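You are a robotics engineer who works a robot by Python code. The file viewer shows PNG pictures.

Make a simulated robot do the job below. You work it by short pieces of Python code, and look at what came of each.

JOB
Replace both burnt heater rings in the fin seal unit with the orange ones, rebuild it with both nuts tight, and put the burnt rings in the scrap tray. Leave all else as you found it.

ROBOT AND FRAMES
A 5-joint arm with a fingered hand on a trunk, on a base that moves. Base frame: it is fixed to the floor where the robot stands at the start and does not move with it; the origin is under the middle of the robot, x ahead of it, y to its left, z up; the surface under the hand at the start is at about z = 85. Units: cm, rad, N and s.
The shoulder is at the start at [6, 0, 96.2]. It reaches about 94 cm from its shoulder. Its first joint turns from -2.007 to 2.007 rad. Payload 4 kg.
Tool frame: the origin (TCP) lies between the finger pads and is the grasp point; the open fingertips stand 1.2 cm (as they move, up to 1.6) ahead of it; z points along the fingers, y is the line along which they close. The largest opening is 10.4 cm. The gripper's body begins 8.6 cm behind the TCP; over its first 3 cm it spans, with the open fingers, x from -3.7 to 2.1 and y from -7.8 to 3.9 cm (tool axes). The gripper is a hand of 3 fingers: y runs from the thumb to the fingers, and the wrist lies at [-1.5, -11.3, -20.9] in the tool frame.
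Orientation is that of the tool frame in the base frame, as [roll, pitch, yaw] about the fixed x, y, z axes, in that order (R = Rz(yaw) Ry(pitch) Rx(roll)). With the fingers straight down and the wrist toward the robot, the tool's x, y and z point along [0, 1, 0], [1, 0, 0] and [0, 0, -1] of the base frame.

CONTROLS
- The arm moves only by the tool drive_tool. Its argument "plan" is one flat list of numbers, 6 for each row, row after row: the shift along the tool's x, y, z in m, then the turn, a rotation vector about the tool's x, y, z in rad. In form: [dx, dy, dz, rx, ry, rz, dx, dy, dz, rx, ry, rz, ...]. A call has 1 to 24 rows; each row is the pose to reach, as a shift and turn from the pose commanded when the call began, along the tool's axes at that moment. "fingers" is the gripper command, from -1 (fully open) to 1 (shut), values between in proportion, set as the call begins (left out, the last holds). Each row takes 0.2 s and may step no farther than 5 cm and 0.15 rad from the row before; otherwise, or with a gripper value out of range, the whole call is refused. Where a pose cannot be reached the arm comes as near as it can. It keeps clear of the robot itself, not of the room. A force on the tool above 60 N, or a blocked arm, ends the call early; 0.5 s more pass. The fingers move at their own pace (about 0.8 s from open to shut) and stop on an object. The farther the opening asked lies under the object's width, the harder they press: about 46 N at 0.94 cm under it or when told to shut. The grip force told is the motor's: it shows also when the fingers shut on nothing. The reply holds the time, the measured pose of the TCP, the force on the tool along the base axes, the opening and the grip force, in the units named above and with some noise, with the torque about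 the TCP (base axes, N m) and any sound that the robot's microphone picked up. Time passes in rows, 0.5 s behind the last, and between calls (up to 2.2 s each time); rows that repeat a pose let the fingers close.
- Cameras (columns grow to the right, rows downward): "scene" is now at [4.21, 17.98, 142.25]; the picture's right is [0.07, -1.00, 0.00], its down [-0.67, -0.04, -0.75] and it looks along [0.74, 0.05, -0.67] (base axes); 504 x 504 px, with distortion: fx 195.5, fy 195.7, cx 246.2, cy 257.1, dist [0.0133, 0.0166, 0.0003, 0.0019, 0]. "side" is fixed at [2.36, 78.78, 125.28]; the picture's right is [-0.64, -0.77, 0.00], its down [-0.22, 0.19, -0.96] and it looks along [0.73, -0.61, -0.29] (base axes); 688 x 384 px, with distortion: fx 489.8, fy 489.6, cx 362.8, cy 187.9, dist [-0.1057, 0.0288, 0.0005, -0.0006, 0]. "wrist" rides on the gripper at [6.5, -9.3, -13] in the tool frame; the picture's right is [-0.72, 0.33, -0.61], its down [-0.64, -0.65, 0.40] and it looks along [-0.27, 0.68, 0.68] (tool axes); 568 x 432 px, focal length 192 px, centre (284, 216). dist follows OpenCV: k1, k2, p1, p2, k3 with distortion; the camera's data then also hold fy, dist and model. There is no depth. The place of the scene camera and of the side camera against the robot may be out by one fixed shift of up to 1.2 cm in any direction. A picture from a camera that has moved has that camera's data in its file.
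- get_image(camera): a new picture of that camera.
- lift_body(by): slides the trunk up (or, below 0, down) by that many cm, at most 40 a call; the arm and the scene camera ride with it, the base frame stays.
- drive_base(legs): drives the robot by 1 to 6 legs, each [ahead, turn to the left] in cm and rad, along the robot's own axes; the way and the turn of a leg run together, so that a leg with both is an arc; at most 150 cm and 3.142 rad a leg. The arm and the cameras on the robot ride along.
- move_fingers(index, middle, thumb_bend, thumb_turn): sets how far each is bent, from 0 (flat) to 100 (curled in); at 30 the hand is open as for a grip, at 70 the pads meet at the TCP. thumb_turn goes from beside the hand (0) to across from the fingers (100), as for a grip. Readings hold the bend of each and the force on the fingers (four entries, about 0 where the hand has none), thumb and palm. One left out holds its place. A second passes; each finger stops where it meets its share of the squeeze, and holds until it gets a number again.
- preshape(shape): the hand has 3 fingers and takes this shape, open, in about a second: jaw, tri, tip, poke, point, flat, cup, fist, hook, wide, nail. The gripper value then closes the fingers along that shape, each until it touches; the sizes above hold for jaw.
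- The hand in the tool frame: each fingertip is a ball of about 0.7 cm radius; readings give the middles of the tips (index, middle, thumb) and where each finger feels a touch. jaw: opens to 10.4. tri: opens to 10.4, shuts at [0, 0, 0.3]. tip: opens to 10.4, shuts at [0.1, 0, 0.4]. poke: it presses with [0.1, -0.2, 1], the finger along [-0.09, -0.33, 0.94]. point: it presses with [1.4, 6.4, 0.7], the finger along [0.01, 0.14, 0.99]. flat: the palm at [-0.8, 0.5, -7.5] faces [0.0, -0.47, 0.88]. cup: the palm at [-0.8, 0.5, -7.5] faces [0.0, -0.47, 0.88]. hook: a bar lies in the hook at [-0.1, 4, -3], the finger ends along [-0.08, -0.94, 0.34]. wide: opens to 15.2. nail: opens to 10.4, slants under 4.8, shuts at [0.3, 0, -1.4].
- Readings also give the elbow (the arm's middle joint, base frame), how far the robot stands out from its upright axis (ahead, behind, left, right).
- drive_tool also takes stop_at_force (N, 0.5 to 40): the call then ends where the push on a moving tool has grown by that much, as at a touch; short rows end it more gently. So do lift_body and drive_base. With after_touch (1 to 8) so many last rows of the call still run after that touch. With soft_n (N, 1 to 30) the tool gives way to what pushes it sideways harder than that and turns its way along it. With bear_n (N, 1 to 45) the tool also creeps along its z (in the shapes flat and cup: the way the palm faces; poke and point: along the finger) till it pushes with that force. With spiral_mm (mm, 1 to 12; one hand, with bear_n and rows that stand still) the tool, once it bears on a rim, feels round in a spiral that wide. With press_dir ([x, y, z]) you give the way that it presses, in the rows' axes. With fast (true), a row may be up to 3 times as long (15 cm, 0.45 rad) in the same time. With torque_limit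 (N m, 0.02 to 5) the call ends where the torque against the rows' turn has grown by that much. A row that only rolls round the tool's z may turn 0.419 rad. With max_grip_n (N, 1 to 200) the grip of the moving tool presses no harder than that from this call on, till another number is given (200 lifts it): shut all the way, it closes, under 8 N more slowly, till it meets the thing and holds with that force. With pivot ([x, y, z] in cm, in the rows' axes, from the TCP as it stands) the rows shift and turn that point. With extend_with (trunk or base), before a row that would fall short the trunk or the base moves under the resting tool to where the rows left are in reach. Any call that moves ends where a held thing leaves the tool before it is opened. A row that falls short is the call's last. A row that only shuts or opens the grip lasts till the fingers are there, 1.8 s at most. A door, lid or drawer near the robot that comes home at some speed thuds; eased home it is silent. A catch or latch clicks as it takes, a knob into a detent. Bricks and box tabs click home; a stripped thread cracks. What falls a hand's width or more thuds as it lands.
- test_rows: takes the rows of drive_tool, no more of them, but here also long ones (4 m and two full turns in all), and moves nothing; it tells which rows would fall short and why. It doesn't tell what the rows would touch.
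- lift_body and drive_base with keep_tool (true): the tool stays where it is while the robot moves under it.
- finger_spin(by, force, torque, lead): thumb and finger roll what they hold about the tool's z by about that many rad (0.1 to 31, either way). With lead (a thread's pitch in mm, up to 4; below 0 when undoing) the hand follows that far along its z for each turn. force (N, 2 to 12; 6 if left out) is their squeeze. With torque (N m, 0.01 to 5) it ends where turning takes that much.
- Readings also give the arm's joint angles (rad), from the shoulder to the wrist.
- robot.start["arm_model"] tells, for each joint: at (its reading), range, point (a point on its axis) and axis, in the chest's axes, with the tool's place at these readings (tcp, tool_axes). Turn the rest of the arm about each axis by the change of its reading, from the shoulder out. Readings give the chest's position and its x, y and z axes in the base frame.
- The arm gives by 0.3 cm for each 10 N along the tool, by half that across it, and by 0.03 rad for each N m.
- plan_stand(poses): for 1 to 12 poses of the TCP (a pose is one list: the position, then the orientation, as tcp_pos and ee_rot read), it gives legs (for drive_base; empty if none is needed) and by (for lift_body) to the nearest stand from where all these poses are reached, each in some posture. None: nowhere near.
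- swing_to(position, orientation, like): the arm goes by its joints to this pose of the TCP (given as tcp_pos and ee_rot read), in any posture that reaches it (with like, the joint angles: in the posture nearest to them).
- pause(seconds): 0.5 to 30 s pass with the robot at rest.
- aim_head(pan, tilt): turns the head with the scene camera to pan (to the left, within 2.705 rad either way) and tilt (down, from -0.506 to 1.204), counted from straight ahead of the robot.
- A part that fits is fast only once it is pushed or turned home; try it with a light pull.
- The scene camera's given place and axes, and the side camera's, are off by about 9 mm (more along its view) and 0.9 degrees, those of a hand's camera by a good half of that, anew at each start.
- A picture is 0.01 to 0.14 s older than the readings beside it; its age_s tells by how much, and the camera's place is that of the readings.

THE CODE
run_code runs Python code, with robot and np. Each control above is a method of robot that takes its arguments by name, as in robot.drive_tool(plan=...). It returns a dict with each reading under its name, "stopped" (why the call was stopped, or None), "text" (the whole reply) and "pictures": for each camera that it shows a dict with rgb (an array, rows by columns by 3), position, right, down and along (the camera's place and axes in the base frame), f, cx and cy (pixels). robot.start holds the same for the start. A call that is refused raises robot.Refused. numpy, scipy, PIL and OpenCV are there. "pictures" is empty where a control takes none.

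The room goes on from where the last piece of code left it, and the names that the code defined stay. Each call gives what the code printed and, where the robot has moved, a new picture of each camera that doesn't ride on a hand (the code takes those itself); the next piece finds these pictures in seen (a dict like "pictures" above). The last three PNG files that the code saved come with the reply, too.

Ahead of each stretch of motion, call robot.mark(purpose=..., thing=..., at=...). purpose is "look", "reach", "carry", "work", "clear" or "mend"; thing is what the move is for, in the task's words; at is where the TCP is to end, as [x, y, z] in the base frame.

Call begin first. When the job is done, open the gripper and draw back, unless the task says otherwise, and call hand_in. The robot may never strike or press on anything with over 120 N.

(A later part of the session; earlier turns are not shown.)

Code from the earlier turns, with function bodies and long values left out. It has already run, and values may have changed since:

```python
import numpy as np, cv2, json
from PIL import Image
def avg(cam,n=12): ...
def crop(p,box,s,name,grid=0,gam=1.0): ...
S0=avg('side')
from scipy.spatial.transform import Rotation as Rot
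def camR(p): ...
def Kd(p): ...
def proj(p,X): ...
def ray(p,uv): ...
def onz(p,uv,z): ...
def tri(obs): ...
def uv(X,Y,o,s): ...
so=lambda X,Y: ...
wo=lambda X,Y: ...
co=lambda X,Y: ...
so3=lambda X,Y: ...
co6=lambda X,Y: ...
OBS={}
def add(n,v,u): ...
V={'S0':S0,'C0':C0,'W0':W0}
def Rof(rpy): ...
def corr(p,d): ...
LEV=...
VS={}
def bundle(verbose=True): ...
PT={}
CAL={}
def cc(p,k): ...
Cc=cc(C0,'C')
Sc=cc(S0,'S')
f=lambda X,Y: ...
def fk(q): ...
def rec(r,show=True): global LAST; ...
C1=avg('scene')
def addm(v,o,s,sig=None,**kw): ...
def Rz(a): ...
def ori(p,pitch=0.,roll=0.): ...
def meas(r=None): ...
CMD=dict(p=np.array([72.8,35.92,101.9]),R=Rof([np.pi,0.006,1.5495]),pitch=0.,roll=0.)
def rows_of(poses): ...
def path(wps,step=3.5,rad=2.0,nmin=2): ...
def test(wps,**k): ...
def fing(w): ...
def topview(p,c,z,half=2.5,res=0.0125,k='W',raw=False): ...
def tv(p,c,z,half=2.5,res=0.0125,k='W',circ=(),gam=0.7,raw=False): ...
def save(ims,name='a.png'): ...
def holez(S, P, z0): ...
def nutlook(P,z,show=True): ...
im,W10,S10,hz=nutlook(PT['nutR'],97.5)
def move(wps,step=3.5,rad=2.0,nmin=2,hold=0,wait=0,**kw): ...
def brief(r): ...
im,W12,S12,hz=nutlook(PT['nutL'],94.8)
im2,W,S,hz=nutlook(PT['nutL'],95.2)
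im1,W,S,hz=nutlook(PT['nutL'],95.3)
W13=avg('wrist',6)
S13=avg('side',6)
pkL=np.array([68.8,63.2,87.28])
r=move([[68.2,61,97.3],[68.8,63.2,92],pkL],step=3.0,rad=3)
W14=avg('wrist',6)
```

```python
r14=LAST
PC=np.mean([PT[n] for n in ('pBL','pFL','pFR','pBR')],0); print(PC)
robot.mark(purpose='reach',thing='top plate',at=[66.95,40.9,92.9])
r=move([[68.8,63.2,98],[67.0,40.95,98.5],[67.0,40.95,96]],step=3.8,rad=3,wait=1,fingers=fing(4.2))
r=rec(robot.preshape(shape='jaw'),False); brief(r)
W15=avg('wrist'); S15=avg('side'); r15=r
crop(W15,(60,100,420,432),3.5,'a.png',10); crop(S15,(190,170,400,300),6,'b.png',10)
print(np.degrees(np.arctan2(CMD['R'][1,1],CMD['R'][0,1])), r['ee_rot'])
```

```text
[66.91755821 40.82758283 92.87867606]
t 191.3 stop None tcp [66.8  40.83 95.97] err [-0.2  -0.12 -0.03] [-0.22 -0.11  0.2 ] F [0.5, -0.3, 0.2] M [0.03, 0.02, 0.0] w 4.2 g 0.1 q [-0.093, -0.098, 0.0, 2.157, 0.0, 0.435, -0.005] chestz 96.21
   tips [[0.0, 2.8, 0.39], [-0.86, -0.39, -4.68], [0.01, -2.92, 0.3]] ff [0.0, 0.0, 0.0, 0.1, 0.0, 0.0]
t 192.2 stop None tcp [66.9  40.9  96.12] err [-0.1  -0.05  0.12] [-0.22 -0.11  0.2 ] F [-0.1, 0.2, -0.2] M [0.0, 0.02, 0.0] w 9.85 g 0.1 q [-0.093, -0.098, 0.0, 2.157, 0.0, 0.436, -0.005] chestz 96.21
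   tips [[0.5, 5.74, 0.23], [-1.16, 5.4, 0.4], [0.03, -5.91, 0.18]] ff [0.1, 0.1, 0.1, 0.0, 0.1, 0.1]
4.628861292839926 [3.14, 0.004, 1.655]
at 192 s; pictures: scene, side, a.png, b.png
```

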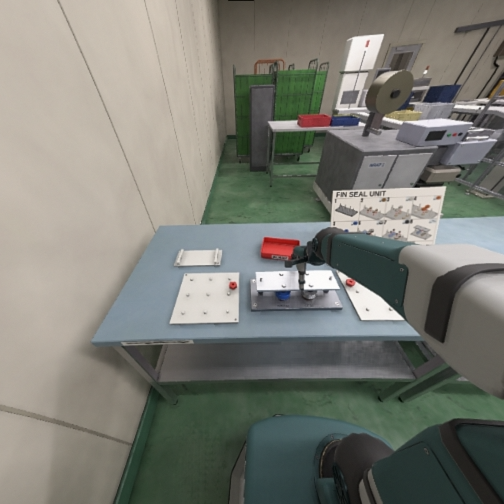

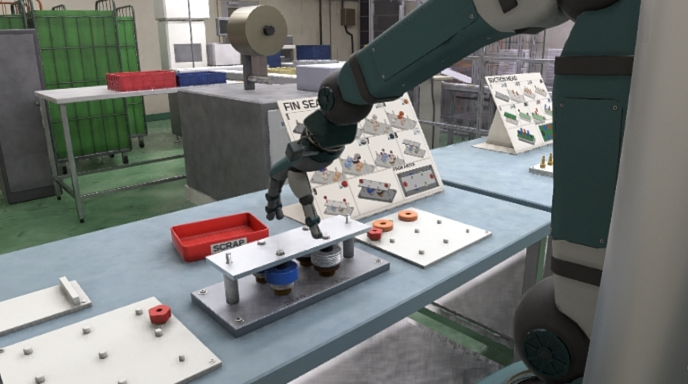

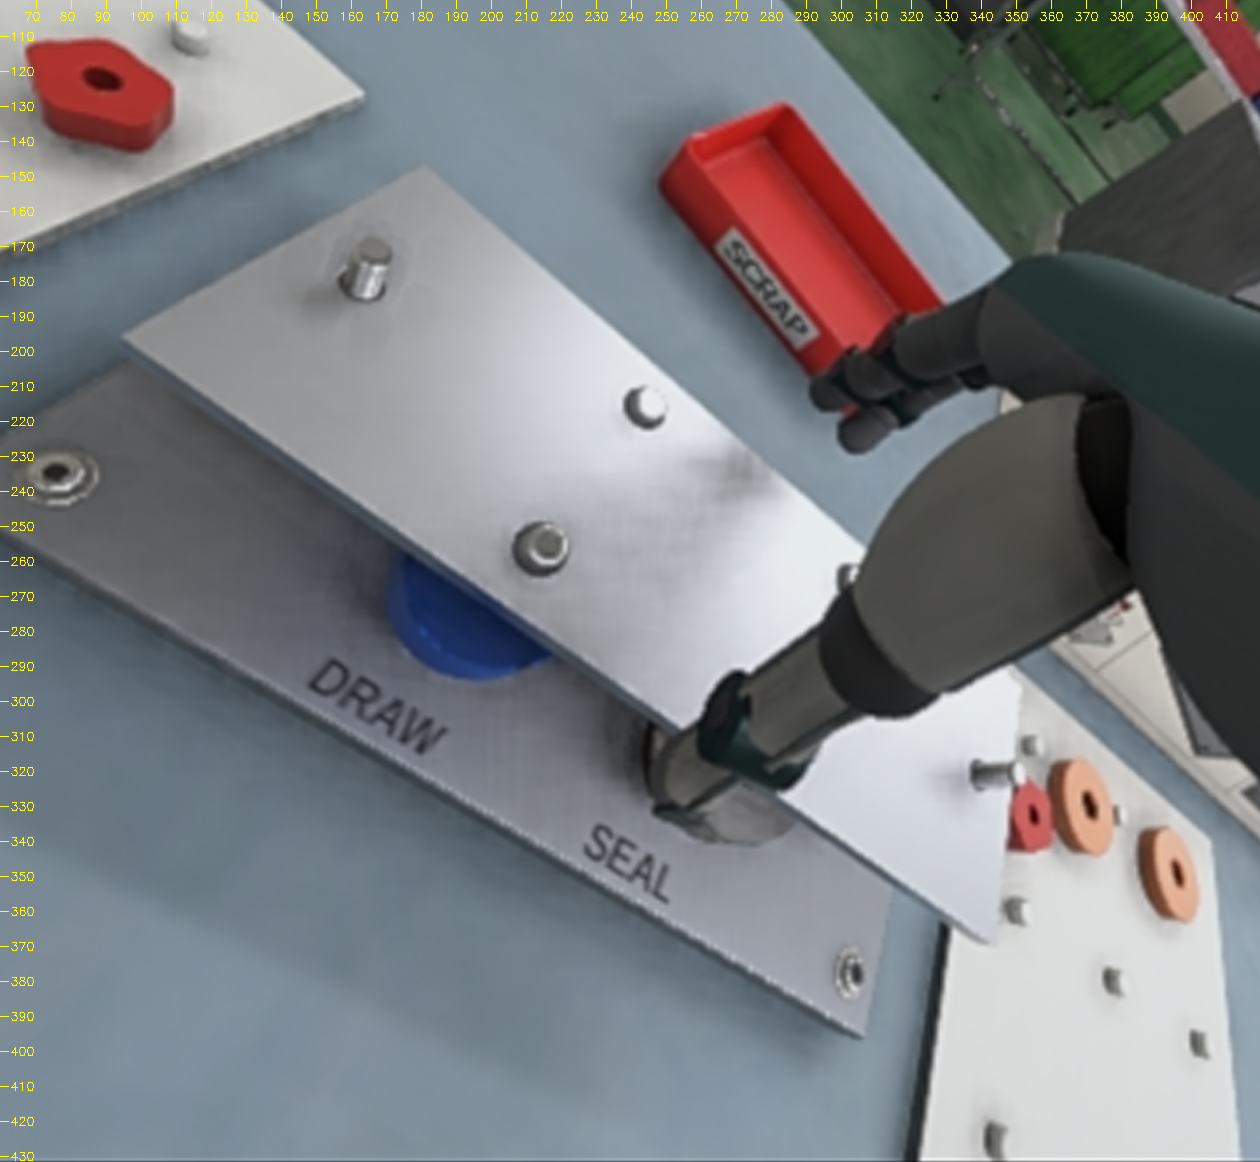

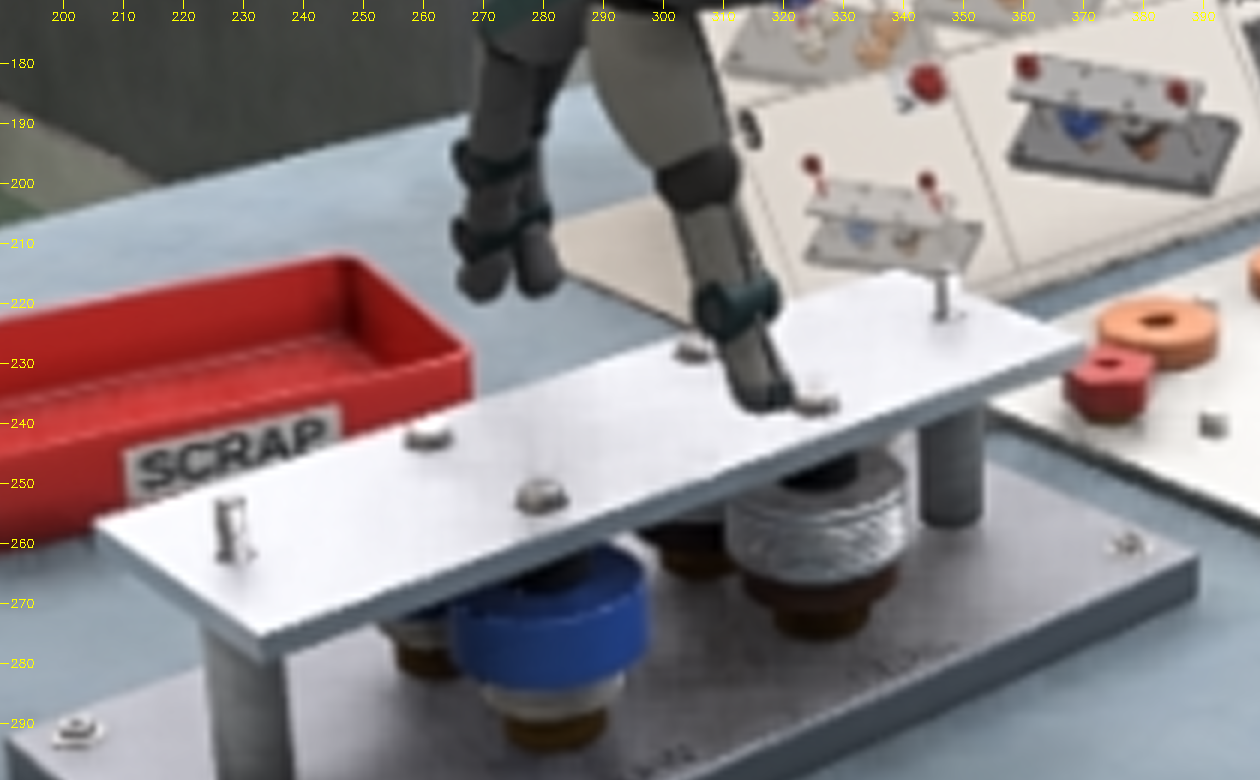

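```python
for k,W in dict(W10=W10,W12=W12,W13=W13,W15=W15).items(): V[k]=W; VS[k]=(0.08,0.002)
for k in ('W0','W1','W2','W3'): VS[k]=(0.08,0.002)
addm('W15',(60,100),3.5,pBL=(426,165),pFL=(122,338),pFR=(994,943),shLB=(652,402),shLF=(547,541),studL=(372,251),studR=(1017,772),sFL=(56,471),sFR=(856,973),bFR=(863,1036),lBR=(366,93),ring1=(1090,806),ring2=(1177,873),pkL=(103,78),pkR=(1033,815),r10=(1022,910),r11=(1120,980),r12=(1206,1045),r20=(1037,745),r00=(1003,1141),l22=(192,36))
addm('S0',(190,170),6,studL=(230,502),pkR=(1110,362))
addm('W12',(150,150),4,nutL=(530,412),pBL=(531,294),pFL=(316,503),bBL=(426,285),bFL=(60,578),sFL=(158,571),sBL=(430,330),lBR=(413,154),shLF=(632,755),shRF=(899,814),l22=(292,101),l12=(104,181))
addm('W13',(210,190),6,pBL=(360,254),pFL=(44,553),bBL=(231,230),lBR=(217,38),sBL=(235,297))
addm('W10',(210,190),6,pFR=(324,740),r11=(725,740),r10=(531,672),r20=(554,408))
LEV['stud']=['studL','studR']; LEV['pk']=['pkL','pkR']
PT['studR']=np.array([67.7,29.1,94.5]);PT['pkL']=np.array([68.5,63,87.4])
bundle()
for n in ['nutL','nutR','studL','studR','pBL','pFL','pFR','pBR','shLB','shLF','shRB','shRF','ring1','ring2','pkL','pkR']: print(n,PT[n].round(2))
for k,e in CAL['E'].items(): print(k,e[:3].round(2),np.degrees(e[3:]).round(2))
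d=PT['nutL']-PT['nutR']; print(np.linalg.norm(d),np.degrees(np.arctan2(-d[0],d[1])))
d=PT['pFL']-PT['pFR']; print(np.linalg.norm(d),np.degrees(np.arctan2(-d[0],d[1])))
```

```text
S [-0.87  0.61  0.62] [ 0.31  0.15 -0.17]
C [-0.64 -1.27 -0.64] [-0.07  0.58 -0.78]
W [-0.18 -0.26 -0.48] [ 0.41  0.03 -0.06]
{'nut': np.float64(94.76), 'plate': np.float64(92.88), 'base': np.float64(86.33), 'scr': np.float64(86.82), 'sh': np.float64(93.35), 'ring': np.float64(86.78), 'board': np.float64(85.51), 'peg': np.float64(86.17), 'tray': np.float64(88.15), 'rack': np.float64(85.46), 'rail': np.float64(86.85), 'stud': np.float64(94.39), 'pk': np.float64(87.65)}
S0 rms 0.26 []
C0 rms 0.26 []
W0 rms 0.2 []
W1 rms 0.17 []
W2 rms 0.49 [('tFR', array([3.3, 0.1]))]
C2 rms 0.26 []
W3 rms 0.21 []
W10 rms 0.18 []
W12 rms 11.38 [('shRF', array([-8.2, 55.1]))]
W13 rms 0.21 []
W15 rms 0.21 []
nutL [66.2  52.65 94.75]
nutR [67.66 29.14 94.77]
studL [66.07 52.69 94.39]
studR [67.7  29.04 94.39]
pBL [70.25 54.61 92.88]
pFL [61.79 54.06 92.88]
pFR [63.59 27.14 92.89]
pBR [71.95 27.71 92.89]
shLB [69.28 45.57 93.34]
shLF [63.99 45.2  93.33]
shRB [69.87 36.59 93.35]
shRF [64.6  36.25 93.36]
ring1 [74.94 14.05 86.79]
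ring2 [75.76  5.84 86.77]
pkL [68.59 63.04 87.65]
pkR [71.52 19.4  87.65]
W0 [ 0.01 -0.06 -0.02] [-0.01  0.04  0.09]
W1 [-0.02 -0.05  0.02] [-0.09 -0.01 -0.04]
W2 [ 0.03 -0.05  0.07] [ 0.06 -0.05 -0.04]
C2 [ 0.    0.   -0.01] [0.02 0.   0.03]
W3 [-0.1   0.03 -0.06] [0.07 0.06 0.08]
W10 [ 0.04 -0.08  0.  ] [-0.07 -0.08  0.01]
W12 [ 0.    0.08 -0.05] [ 0.11  0.02 -0.22]
W13 [ 0.05  0.06 -0.01] [0.04 0.   0.02]
W15 [-0.03  0.04  0.03] [-0.06  0.02  0.04]
23.557985586552768 3.5652599692779847
26.98201097453701 3.809215315238823
at 192 s; pictures: none, as the robot has not moved
```

```python
del OBS['shRF']['W12']
r=move([[67.05,40.97,92.88]],step=2.0,fingers=-0.95)
Wp0=avg('wrist')
r=move([CMD['p']],nmin=1,step=5,fingers=1,max_grip_n=40)
Wp1=avg('wrist'); Sp1=avg('side'); rp1=r; CMp=dict(CMD)
crop(Wp1,(120,120,420,400),4,'a.png',10); crop(Sp1,(190,190,400,300),6,'b.png',10)
```

```text
t 193.2 stop None tcp [67.05 40.94 92.88] err [ 0.   -0.03  0.  ] [-0.11 -0.1   0.18] F [-0.7, -0.2, -0.2] M [0.01, 0.01, -0.01] w 9.43 g 0.1 q [-0.093, -0.052, 0.0, 2.208, 0.0, 0.339, -0.003] chestz 96.21
   tips [[0.64, 5.7, 0.28], [-1.16, 5.82, 0.41], [-0.08, -5.81, 0.26]] ff [0.1, 0.0, 0.0, 0.0, 0.0, 0.1]
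t 195.5 stop None tcp [66.97 40.95 92.84] err [-0.08 -0.02 -0.04] [-0.11 -0.1   0.18] F [0.0, -0.5, -0.5] M [0.0, 0.01, -0.01] w 8.21 g 40.1 q [-0.093, -0.052, 0.0, 2.21, 0.0, 0.339, -0.003] chestz 96.21
   tips [[0.56, 4.44, 0.44], [-1.11, 4.5, 0.41], [-0.04, -4.8, 0.39]] ff [21.5, 11.2, 0.0, 0.1, 33.0, 0.0]
   >> mean force: [0.06, -0.13, 0.3]
   >> touch: [[0.61, 4.08, 0.4], [-1.07, 4.0, 0.34], [0.0, -4.43, 0.1]]
at 196 s; pictures: scene, side, a.png, b.png
```

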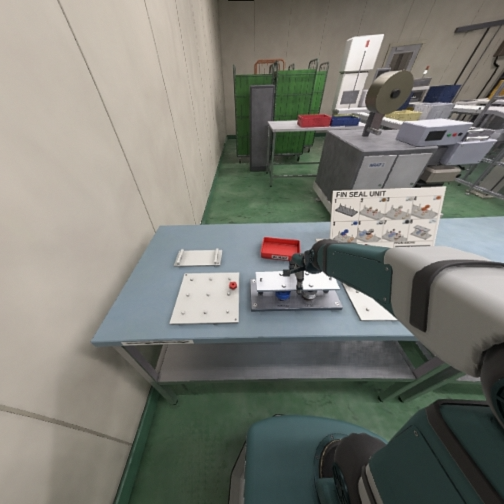

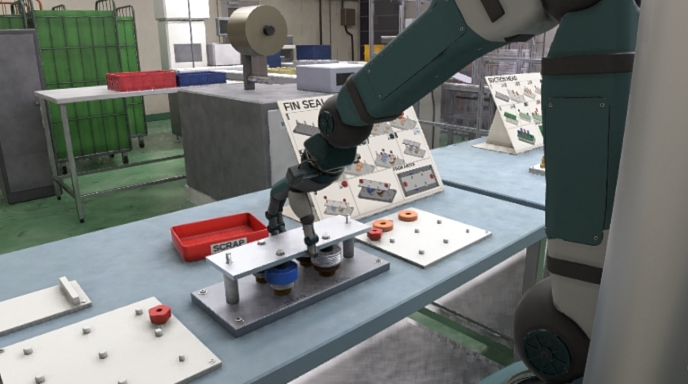

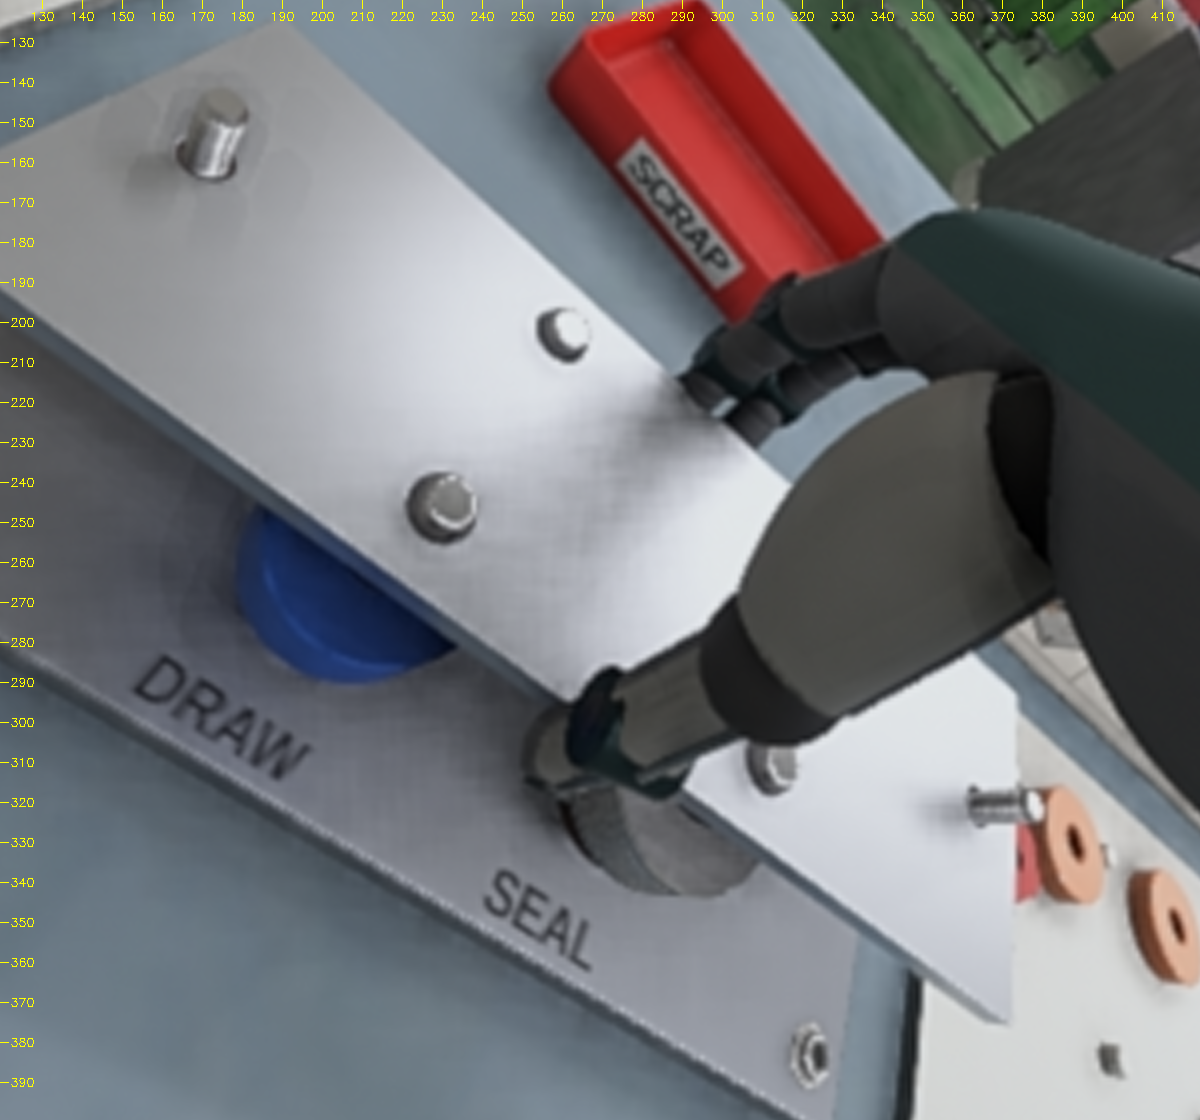

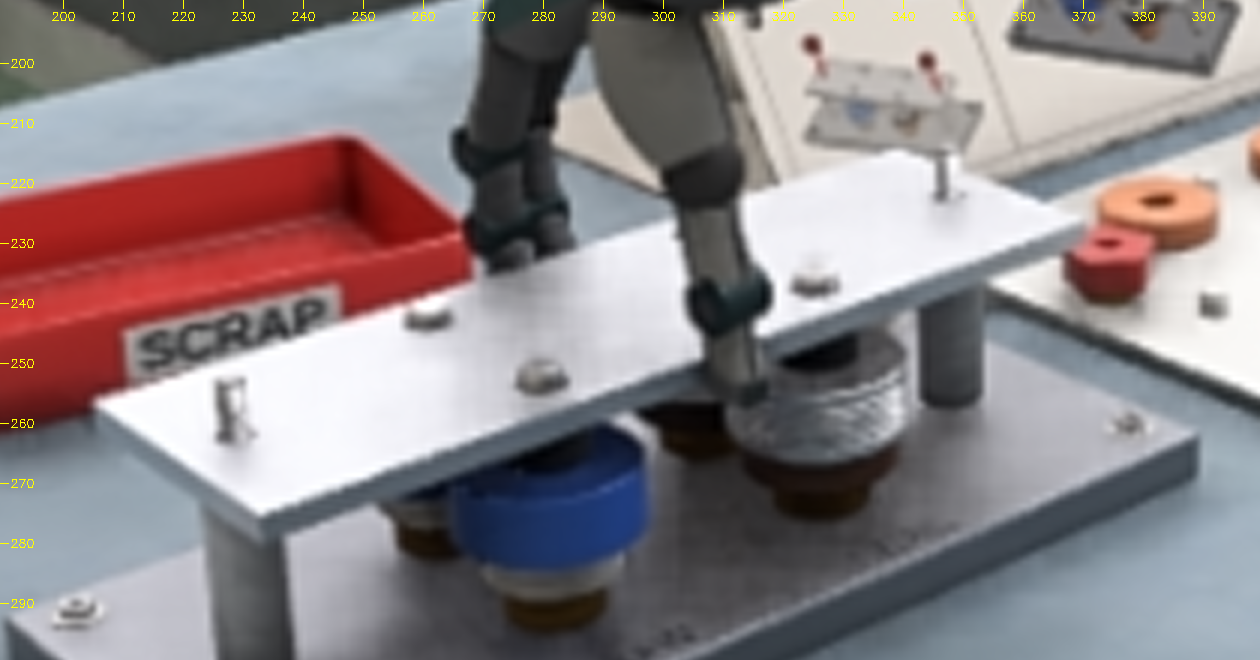

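```python
robot.mark(purpose='carry',thing='top plate',at=[85,80,87.5])
r=move([CMD['p']+[0,0,3.2]],step=0.7,stop_at_force=20)
Wp2=avg('wrist'); Sp2=avg('side'); rp2=r; CMp2=dict(CMD)
crop(Wp2,(120,120,420,400),4,'a.png',10); crop(Sp2,(190,170,400,300),6,'b.png',10)
```

```text
t 197.5 stop None tcp [67.09 40.94 95.93] err [ 0.04 -0.03 -0.15] [-0.11 -0.1   0.18] F [0.6, 1.1, -3.8] M [-0.01, 0.05, -0.02] w 8.13 g 39.9 q [-0.093, -0.094, 0.0, 2.155, 0.0, 0.435, -0.003] chestz 96.21
   tips [[0.56, 4.44, 0.44], [-1.11, 4.5, 0.41], [-0.04, -4.8, 0.39]] ff [25.1, 13.8, 0.0, 0.0, 38.8, 0.0]
   >> touch: [[0.66, 4.1, 0.44], [-1.09, 4.06, 0.38], [0.06, -4.33, 0.05]]
at 198 s; pictures: scene, side, a.png, b.png
```

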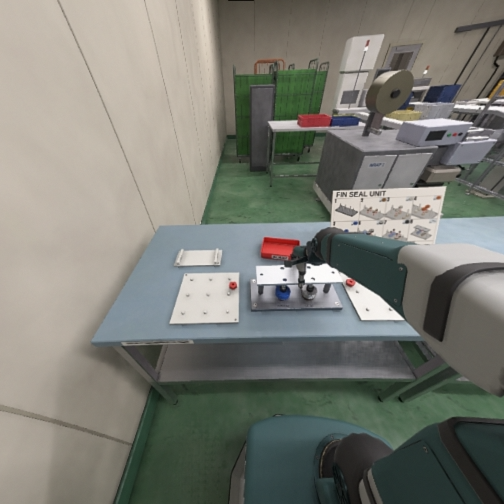

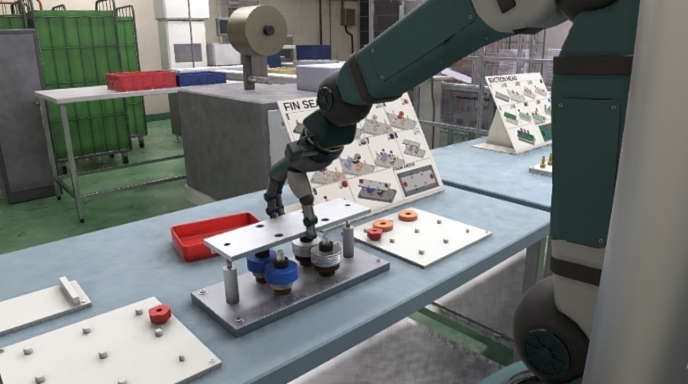

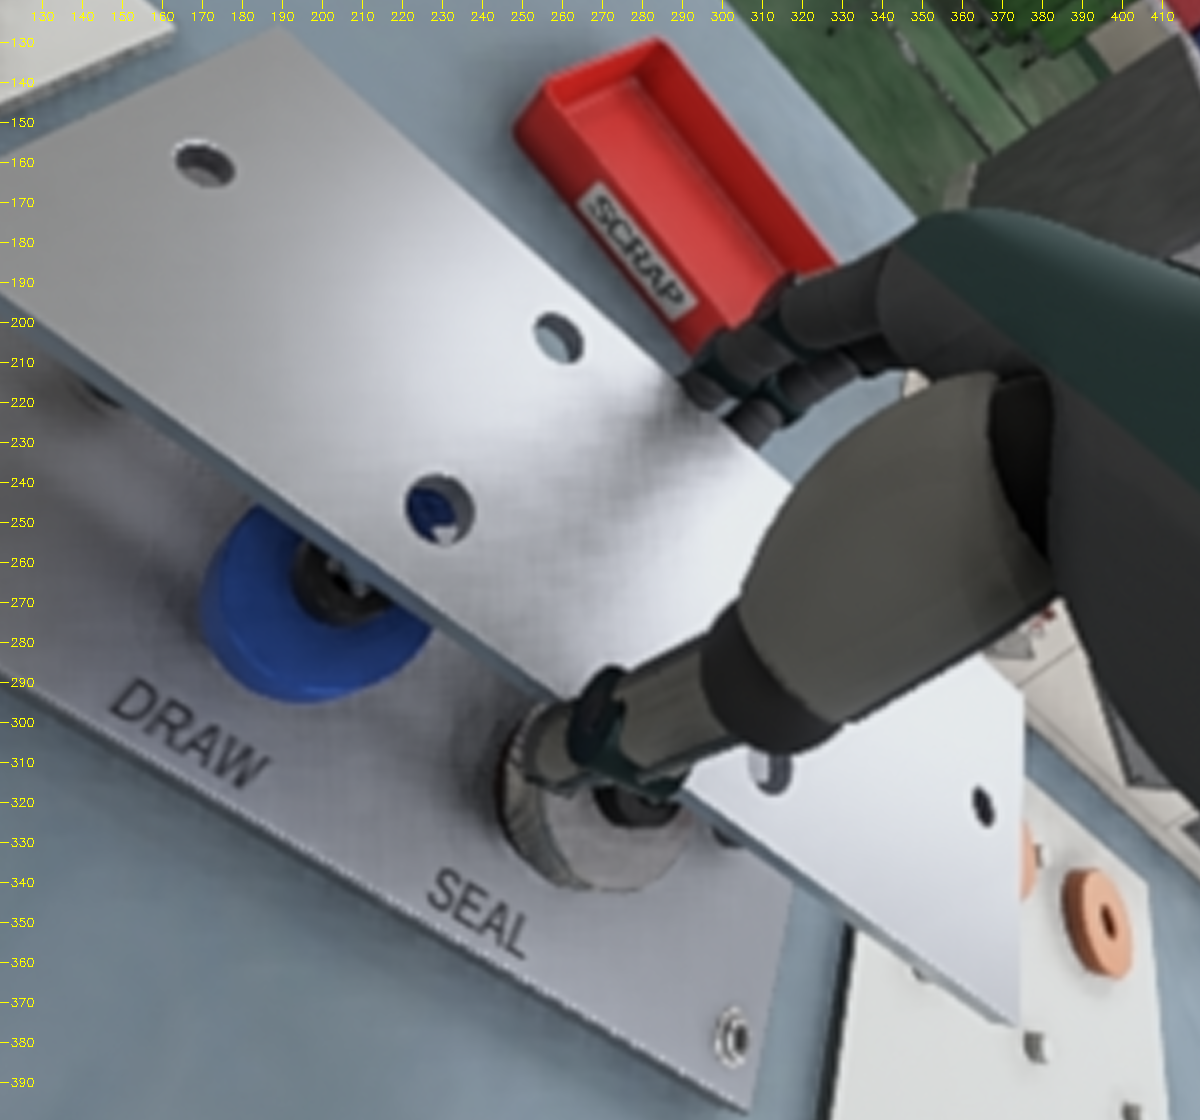

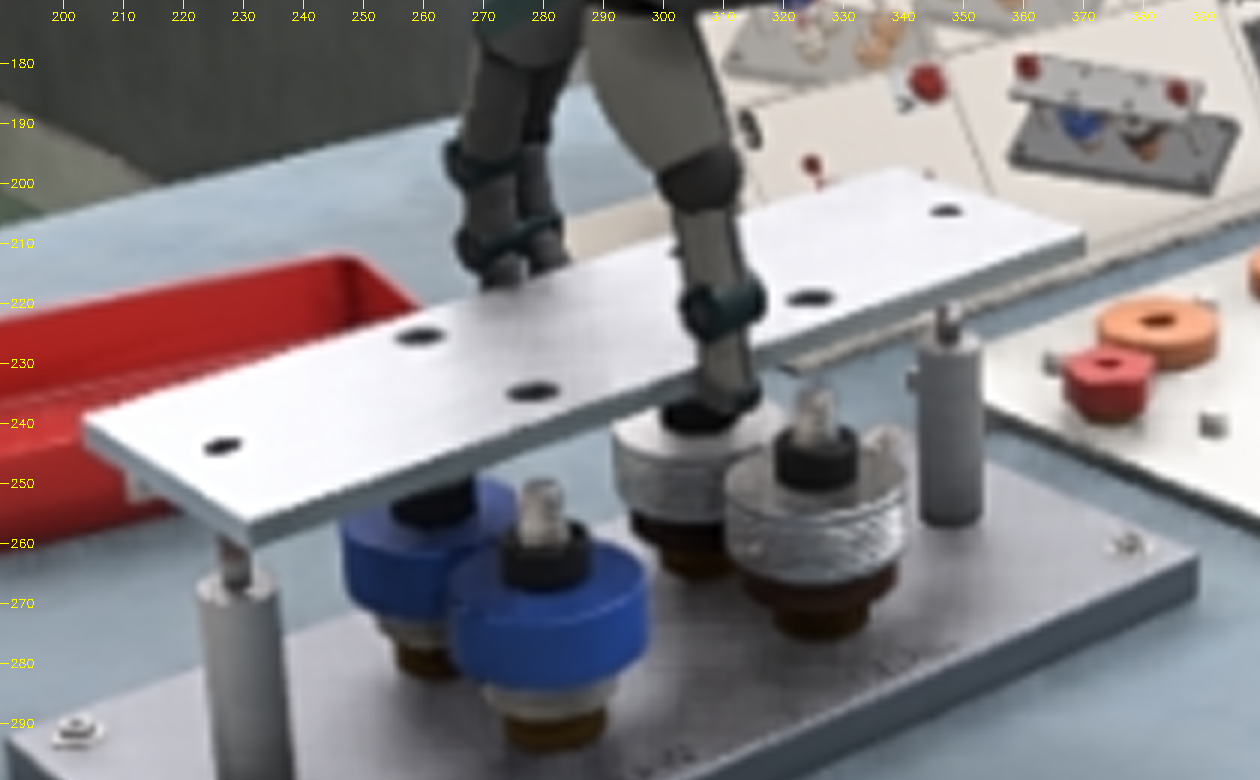

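```python
pkP=np.array([85.2,80.05,87.42])
wp=[[69.5,46,97.8],[85.2,80.05,96],[85.2,80.05,88.3]]
test(wp,step=3.0,rad=5)
robot.mark(purpose='carry',thing='top plate',at=pkP.tolist())
r=move(wp,step=3.0,rad=5)
W16=avg('wrist',6); S16=avg('side',6); crop(W16,(60,60,460,432),3,'a.png',20); crop(S16,(0,190,250,384),4,'b.png',10)
```

```text
every row is in reach
fingertips at the last pose, as now bent (base frame): [[88.4, 82.9, 87.8], [89.5, 81.6, 87.8], [81.2, 77.3, 87.8]]
t 202.0 stop None tcp [85.21 80.01 88.28] err [ 0.01 -0.04 -0.02] [-0.26  0.07  0.03] F [-0.2, -0.1, -4.0] M [0.02, -0.01, -0.01] w 8.03 g 39.6 q [-0.606, 0.96, 0.0, 0.81, 0.0, 0.728, -0.005] chestz 96.15
   tips [[0.56, 4.44, 0.44], [-1.11, 4.5, 0.41], [0.11, -4.84, 0.38]] ff [25.0, 13.5, 0.1, 0.0, 38.4, 0.1]
   >> touch: [[0.61, 4.05, 0.38], [-1.1, 3.98, 0.43], [0.11, -4.28, 0.14]]
at 202 s; pictures: scene, side, a.png, b.png
```

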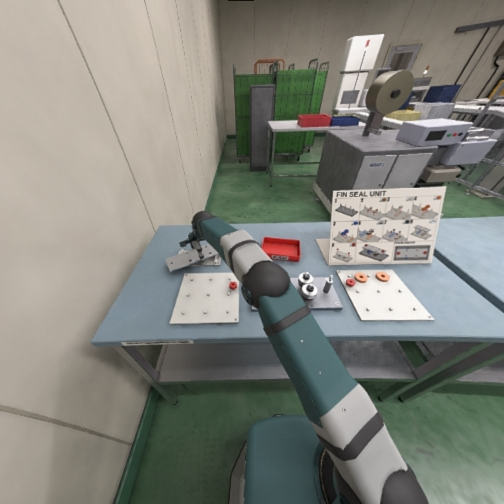

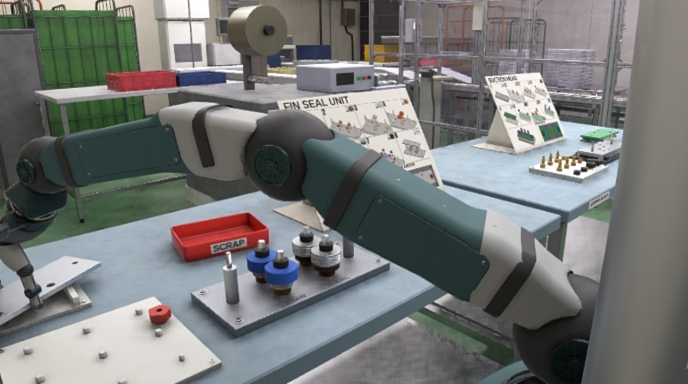

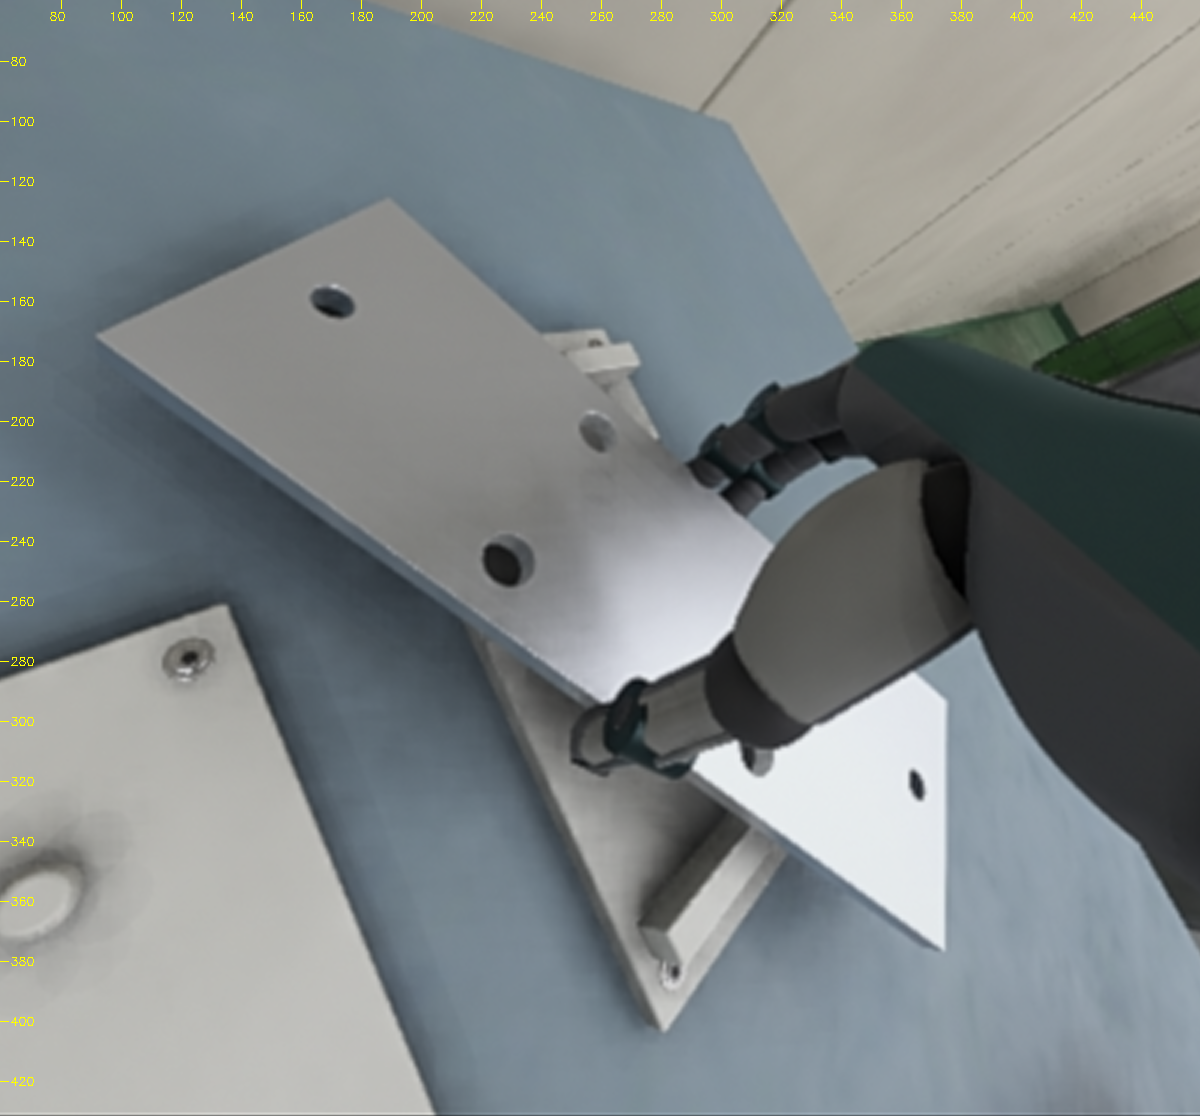

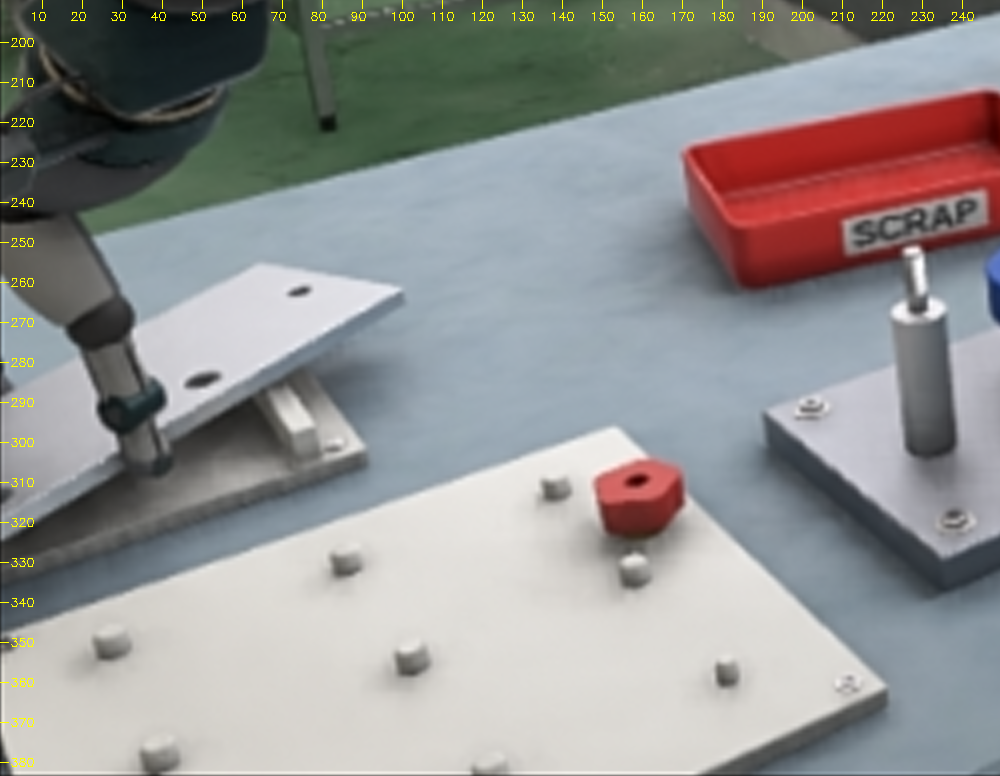

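```python
r=move([[85.2,80.05,87.3]],step=0.4,stop_at_force=4)
Wp3=avg('wrist',8); rp3=r
```

```text
t 203.4 stop stopped in row 4: the force on the tool changed by as much as was asked; the commanded pose now lies on the row's line, as far along as the tool got tcp [85.1  80.01 87.83] err [-0.1  -0.04  0.53] [-0.15  0.01  0.03] F [1.0, 1.4, -3.0] M [0.0, -0.07, -0.04] w 8.06 g 39.8 q [-0.607, 0.958, 0.0, 0.826, 0.0, 0.714, -0.003] chestz 96.15
   tips [[0.56, 4.44, 0.44], [-1.11, 4.5, 0.41], [0.01, -4.84, 0.42]] ff [24.8, 13.5, 0.0, 0.0, 38.0, 0.0]
   >> touch: [[0.67, 4.18, 0.39], [-1.06, 3.96, 0.44], [-0.01, -4.28, 0.11]]
   >> stopped in row 4: the force on the tool changed by as much as was asked; the commanded pose now lies on the row's line, as far along as the tool got
at 203 s; pictures: scene, side
```

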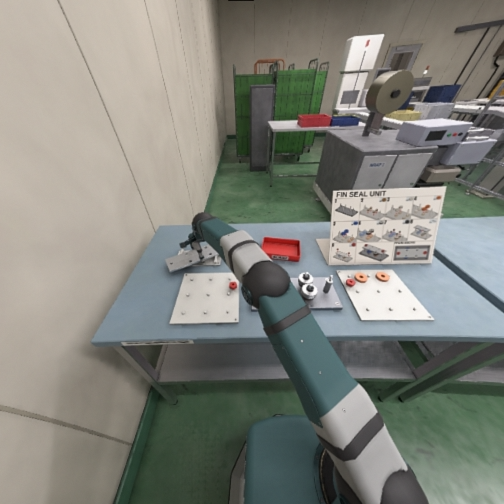

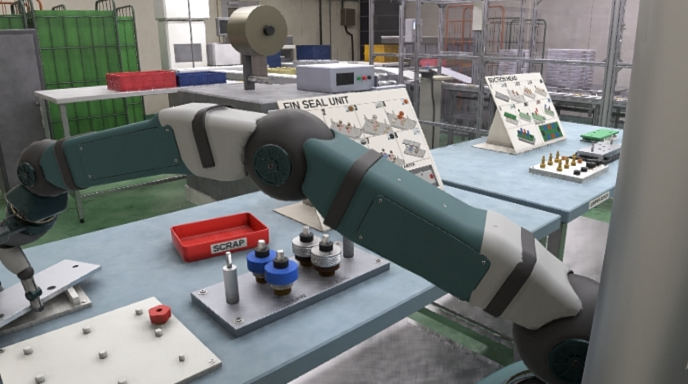

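```python
for pl in ([0,0,0,0,0,0],[0,0,0,0,0,0],[0,0,0,0,0,np.pi],[1,0,0,0,0,0],[0,-0.3,0,0,0,0],[0,0,-0.2,0,0,0]):
    t=robot.test_rows(plan=[float(x) for x in pl]); print(t['text']); 
print(t.keys())
print(np.array([85.2,80.05,87.83])+np.array(LAST['fingertips'])@CMD['R'].T)
```

```text
every row is in reach
fingertips at the last pose, as now bent (base frame): [[88.4, 82.9, 87.4], [89.5, 81.6, 87.4], [81.2, 77.3, 87.4]]
every row is in reach
fingertips at the last pose, as now bent (base frame): [[88.4, 82.9, 87.4], [89.5, 81.6, 87.4], [81.2, 77.3, 87.4]]
would fall short: row 1 (row 1: the arm can't take that pose from this posture; short by 0.1 cm and 3.107 rad; no clear posture reaches the last pose from here; with extend_with the robot looks for a place from which the rows are in reach)
fingertips at the last pose, as now bent (base frame): [[81.8, 77.0, 87.4], [80.8, 78.4, 87.4], [89.1, 82.7, 87.4]]
would fall short: row 1 (row 1: the arm can't take that pose from this posture; short by 94.0 cm and 0.052 rad; no clear posture reaches the last pose from here; with extend_with the robot looks for a place from which the rows are in reach)
fingertips at the last pose, as now bent (base frame): [[32.4, 165.8, 87.3], [33.5, 164.4, 87.3], [25.1, 160.1, 87.3]]
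every row is in reach
fingertips at the last pose, as now bent (base frame): [[63.6, 66.1, 87.4], [64.6, 64.8, 87.4], [56.3, 60.5, 87.4]]
would fall short: row 1 (row 1: the arm is stretched; short by 7.6 cm and 0.0 rad; the last pose is in reach with the trunk moved by 10.0 cm; with extend_with the robot looks for a place from which the rows are in reach)
fingertips at the last pose, as now bent (base frame): [[88.4, 83.0, 107.4], [89.5, 81.6, 107.4], [81.2, 77.3, 107.4]]
dict_keys(['stopped', 'text', 'would fall short', 'fingertips at the last pose, as now bent (base frame)', 'pictures'])
[[88.5672123  82.99772478 87.39      ]
 [89.55106634 81.64697268 87.42      ]
 [81.1823849  77.35102448 87.41      ]]
at 203 s; pictures: scene, side
```

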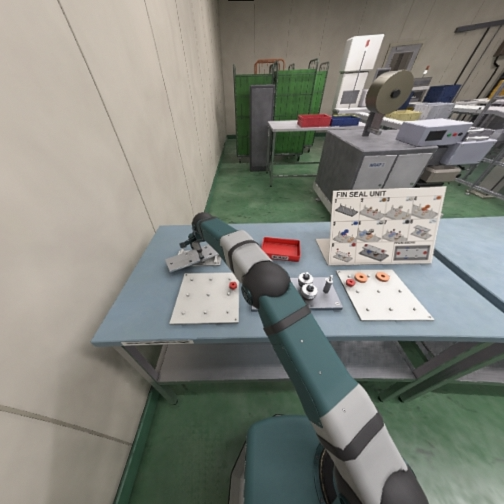

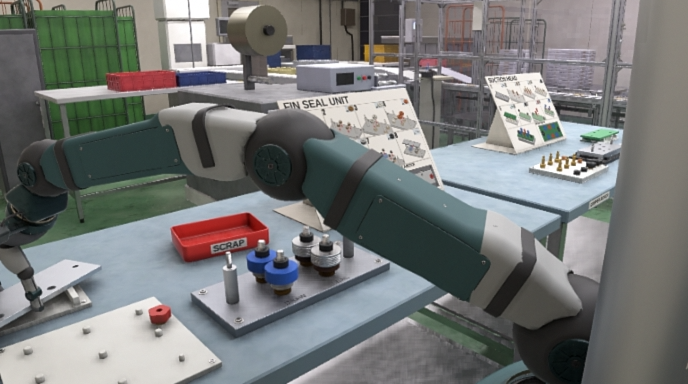

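```python
KEY='fingertips at the last pose, as now bent (base frame)'
def sync(show=True):
    g=lambda pl:np.array(robot.test_rows(plan=[float(x) for x in pl])[KEY],float)
    P0=g([0]*6); ex=(g([2,0,0,0,0,0])-P0).mean(0); ey=(g([0,2,0,0,0,0])-P0).mean(0)
    u,s,vt=np.linalg.svd(np.c_[ex/200,ey/200,np.cross(ex,ey)/40000]); R=u@vt
    p=(P0+g([0,0,0,0,0,np.pi])).mean(0)/2; p=p-R[:,2]*np.mean(np.array(LAST['fingertips'])[:,2])
    if show: print('sync',p.round(2),'d',(p-CMD['p']).round(2),np.degrees(Rot.from_matrix(R@CMD['R'].T).as_rotvec()).round(2))
    CMD.update(p=p,R=R)
sync()
r=move([CMD['p']-[0,0,0.22]],nmin=1,step=5)
Wp3=avg('wrist',8); rp3=r; CMp3=dict(CMD)
Cc=cc(C1,'C'); print('other table foot',onz(Cc,(101,436),0),onz(Cc,(0,395),85))
Sc=cc(S0,'S')
def overlay(p,q,box,s,circs,name):
    b=crop(p,box,s,name,10,0.7)
    for c,rad,z in circs:
        t=np.linspace(0,2*np.pi,60); U=proj(q,np.c_[c[0]+rad*np.cos(t),c[1]+rad*np.sin(t),np.full(60,z)])
        cv2.polylines(b,[np.int32(((U-box[:2]+0.5)*s-0.5)*16)],True,(0,255,0),1,cv2.LINE_AA,4)
    Image.fromarray(b).save(name); return b
S17=avg('side',16)
c=PT['shRF']
overlay(Sp2,Sc,(285,222,350,282),16,[(c,0.6,93.2),(c,1.15,91.85),(c,1.15,90.75),(c,2.5,90.75),(c,2.5,88.75),(c,2.15,87.5),(c,1.35,86.33)],'a.png');
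```

```text
Traceback (most recent call last):
  File "code35", line 10, in <module>
    sync()
    ~~~~^^
  File "code35", line 5, in sync
    P0=g([0]*6); ex=(g([2,0,0,0,0,0])-P0).mean(0); ey=(g([0,2,0,0,0,0])-P0).mean(0)
                     ~^^^^^^^^^^^^^^^
  File "code35", line 4, in <lambda>
    g=lambda pl:np.array(robot.test_rows(plan=[float(x) for x in pl])[KEY],float)
                         ~~~~~~~~~~~~~~~^^^^^^^^^^^^^^^^^^^^^^^^^^^^^
Refused: 2.0 is not a number from -1.5 to 1.5
at 203 s; pictures: scene, side
```

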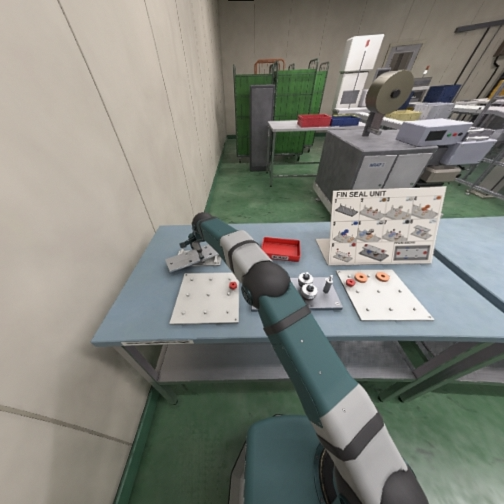

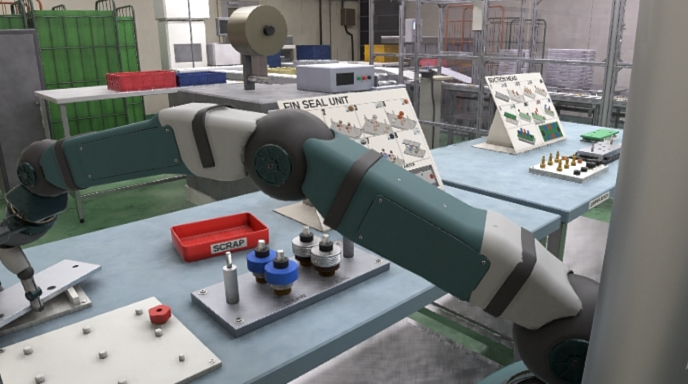

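```python
def sync(show=True):
    g=lambda pl:np.array(robot.test_rows(plan=[float(x) for x in pl])[KEY],float)
    P0=g([0]*6); ex=(g([1.5,0,0,0,0,0])-P0).mean(0); ey=(g([0,1.5,0,0,0,0])-P0).mean(0)
    u,s,vt=np.linalg.svd(np.c_[ex/150,ey/150,np.cross(ex,ey)/22500]); R=u@vt
    p=(P0+g([0,0,0,0,0,np.pi])).mean(0)/2; p=p-R[:,2]*np.mean(np.array(LAST['fingertips'])[:,2])
    if show: print('sync',p.round(2),'d',(p-CMD['p']).round(2),np.degrees(Rot.from_matrix(R@CMD['R'].T).as_rotvec()).round(2))
    CMD.update(p=p,R=R)
sync()
r=move([CMD['p']-[0,0,0.22]],nmin=1,step=5)
Wp3=avg('wrist',8); rp3=r; CMp3=dict(CMD)
Cc=cc(C1,'C'); print('other table foot',onz(Cc,(101,436),0),onz(Cc,(0,395),85))
Sc=cc(S0,'S')
def overlay(p,q,box,s,circs,name):
    b=crop(p,box,s,name,10,0.7)
    for c,rad,z in circs:
        t=np.linspace(0,2*np.pi,60); U=proj(q,np.c_[c[0]+rad*np.cos(t),c[1]+rad*np.sin(t),np.full(60,z)])
        cv2.polylines(b,[np.int32(((U-box[:2]+0.5)*s-0.5)*16)],True,(0,255,0),1,cv2.LINE_AA,4)
    Image.fromarray(b).save(name); return b
S17=avg('side',16)
c=PT['shRF']
overlay(Sp2,Sc,(285,222,350,282),16,[(c,0.6,93.2),(c,1.15,91.85),(c,1.15,90.75),(c,2.5,90.75),(c,2.5,88.75),(c,2.15,87.5),(c,1.35,86.33)],'a.png');
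```

```text
sync [85.13 79.98 87.82] d [-0.07 -0.07  0.52] [-0.05  0.01  0.06]
t 204.0 stop None tcp [85.08 80.04 87.8 ] err [-0.05  0.06  0.2 ] [-0.03 -0.06  0.1 ] F [-0.8, 0.5, -1.5] M [0.08, -0.08, -0.01] w 8.06 g 40.2 q [-0.607, 0.958, 0.0, 0.829, 0.0, 0.709, -0.003] chestz 96.16
   tips [[0.56, 4.44, 0.44], [-1.11, 4.5, 0.41], [0.01, -4.84, 0.42]] ff [25.0, 13.7, 0.0, 0.1, 38.0, 0.0]
   >> touch: [[0.64, 4.11, 0.39], [-1.08, 4.03, 0.31], [0.0, -4.39, 0.15]]
other table foot [-68.09975633  93.28367727   0.        ] [-50.78283864  84.70834444  85.        ]
at 204 s; pictures: scene, side, a.png
```

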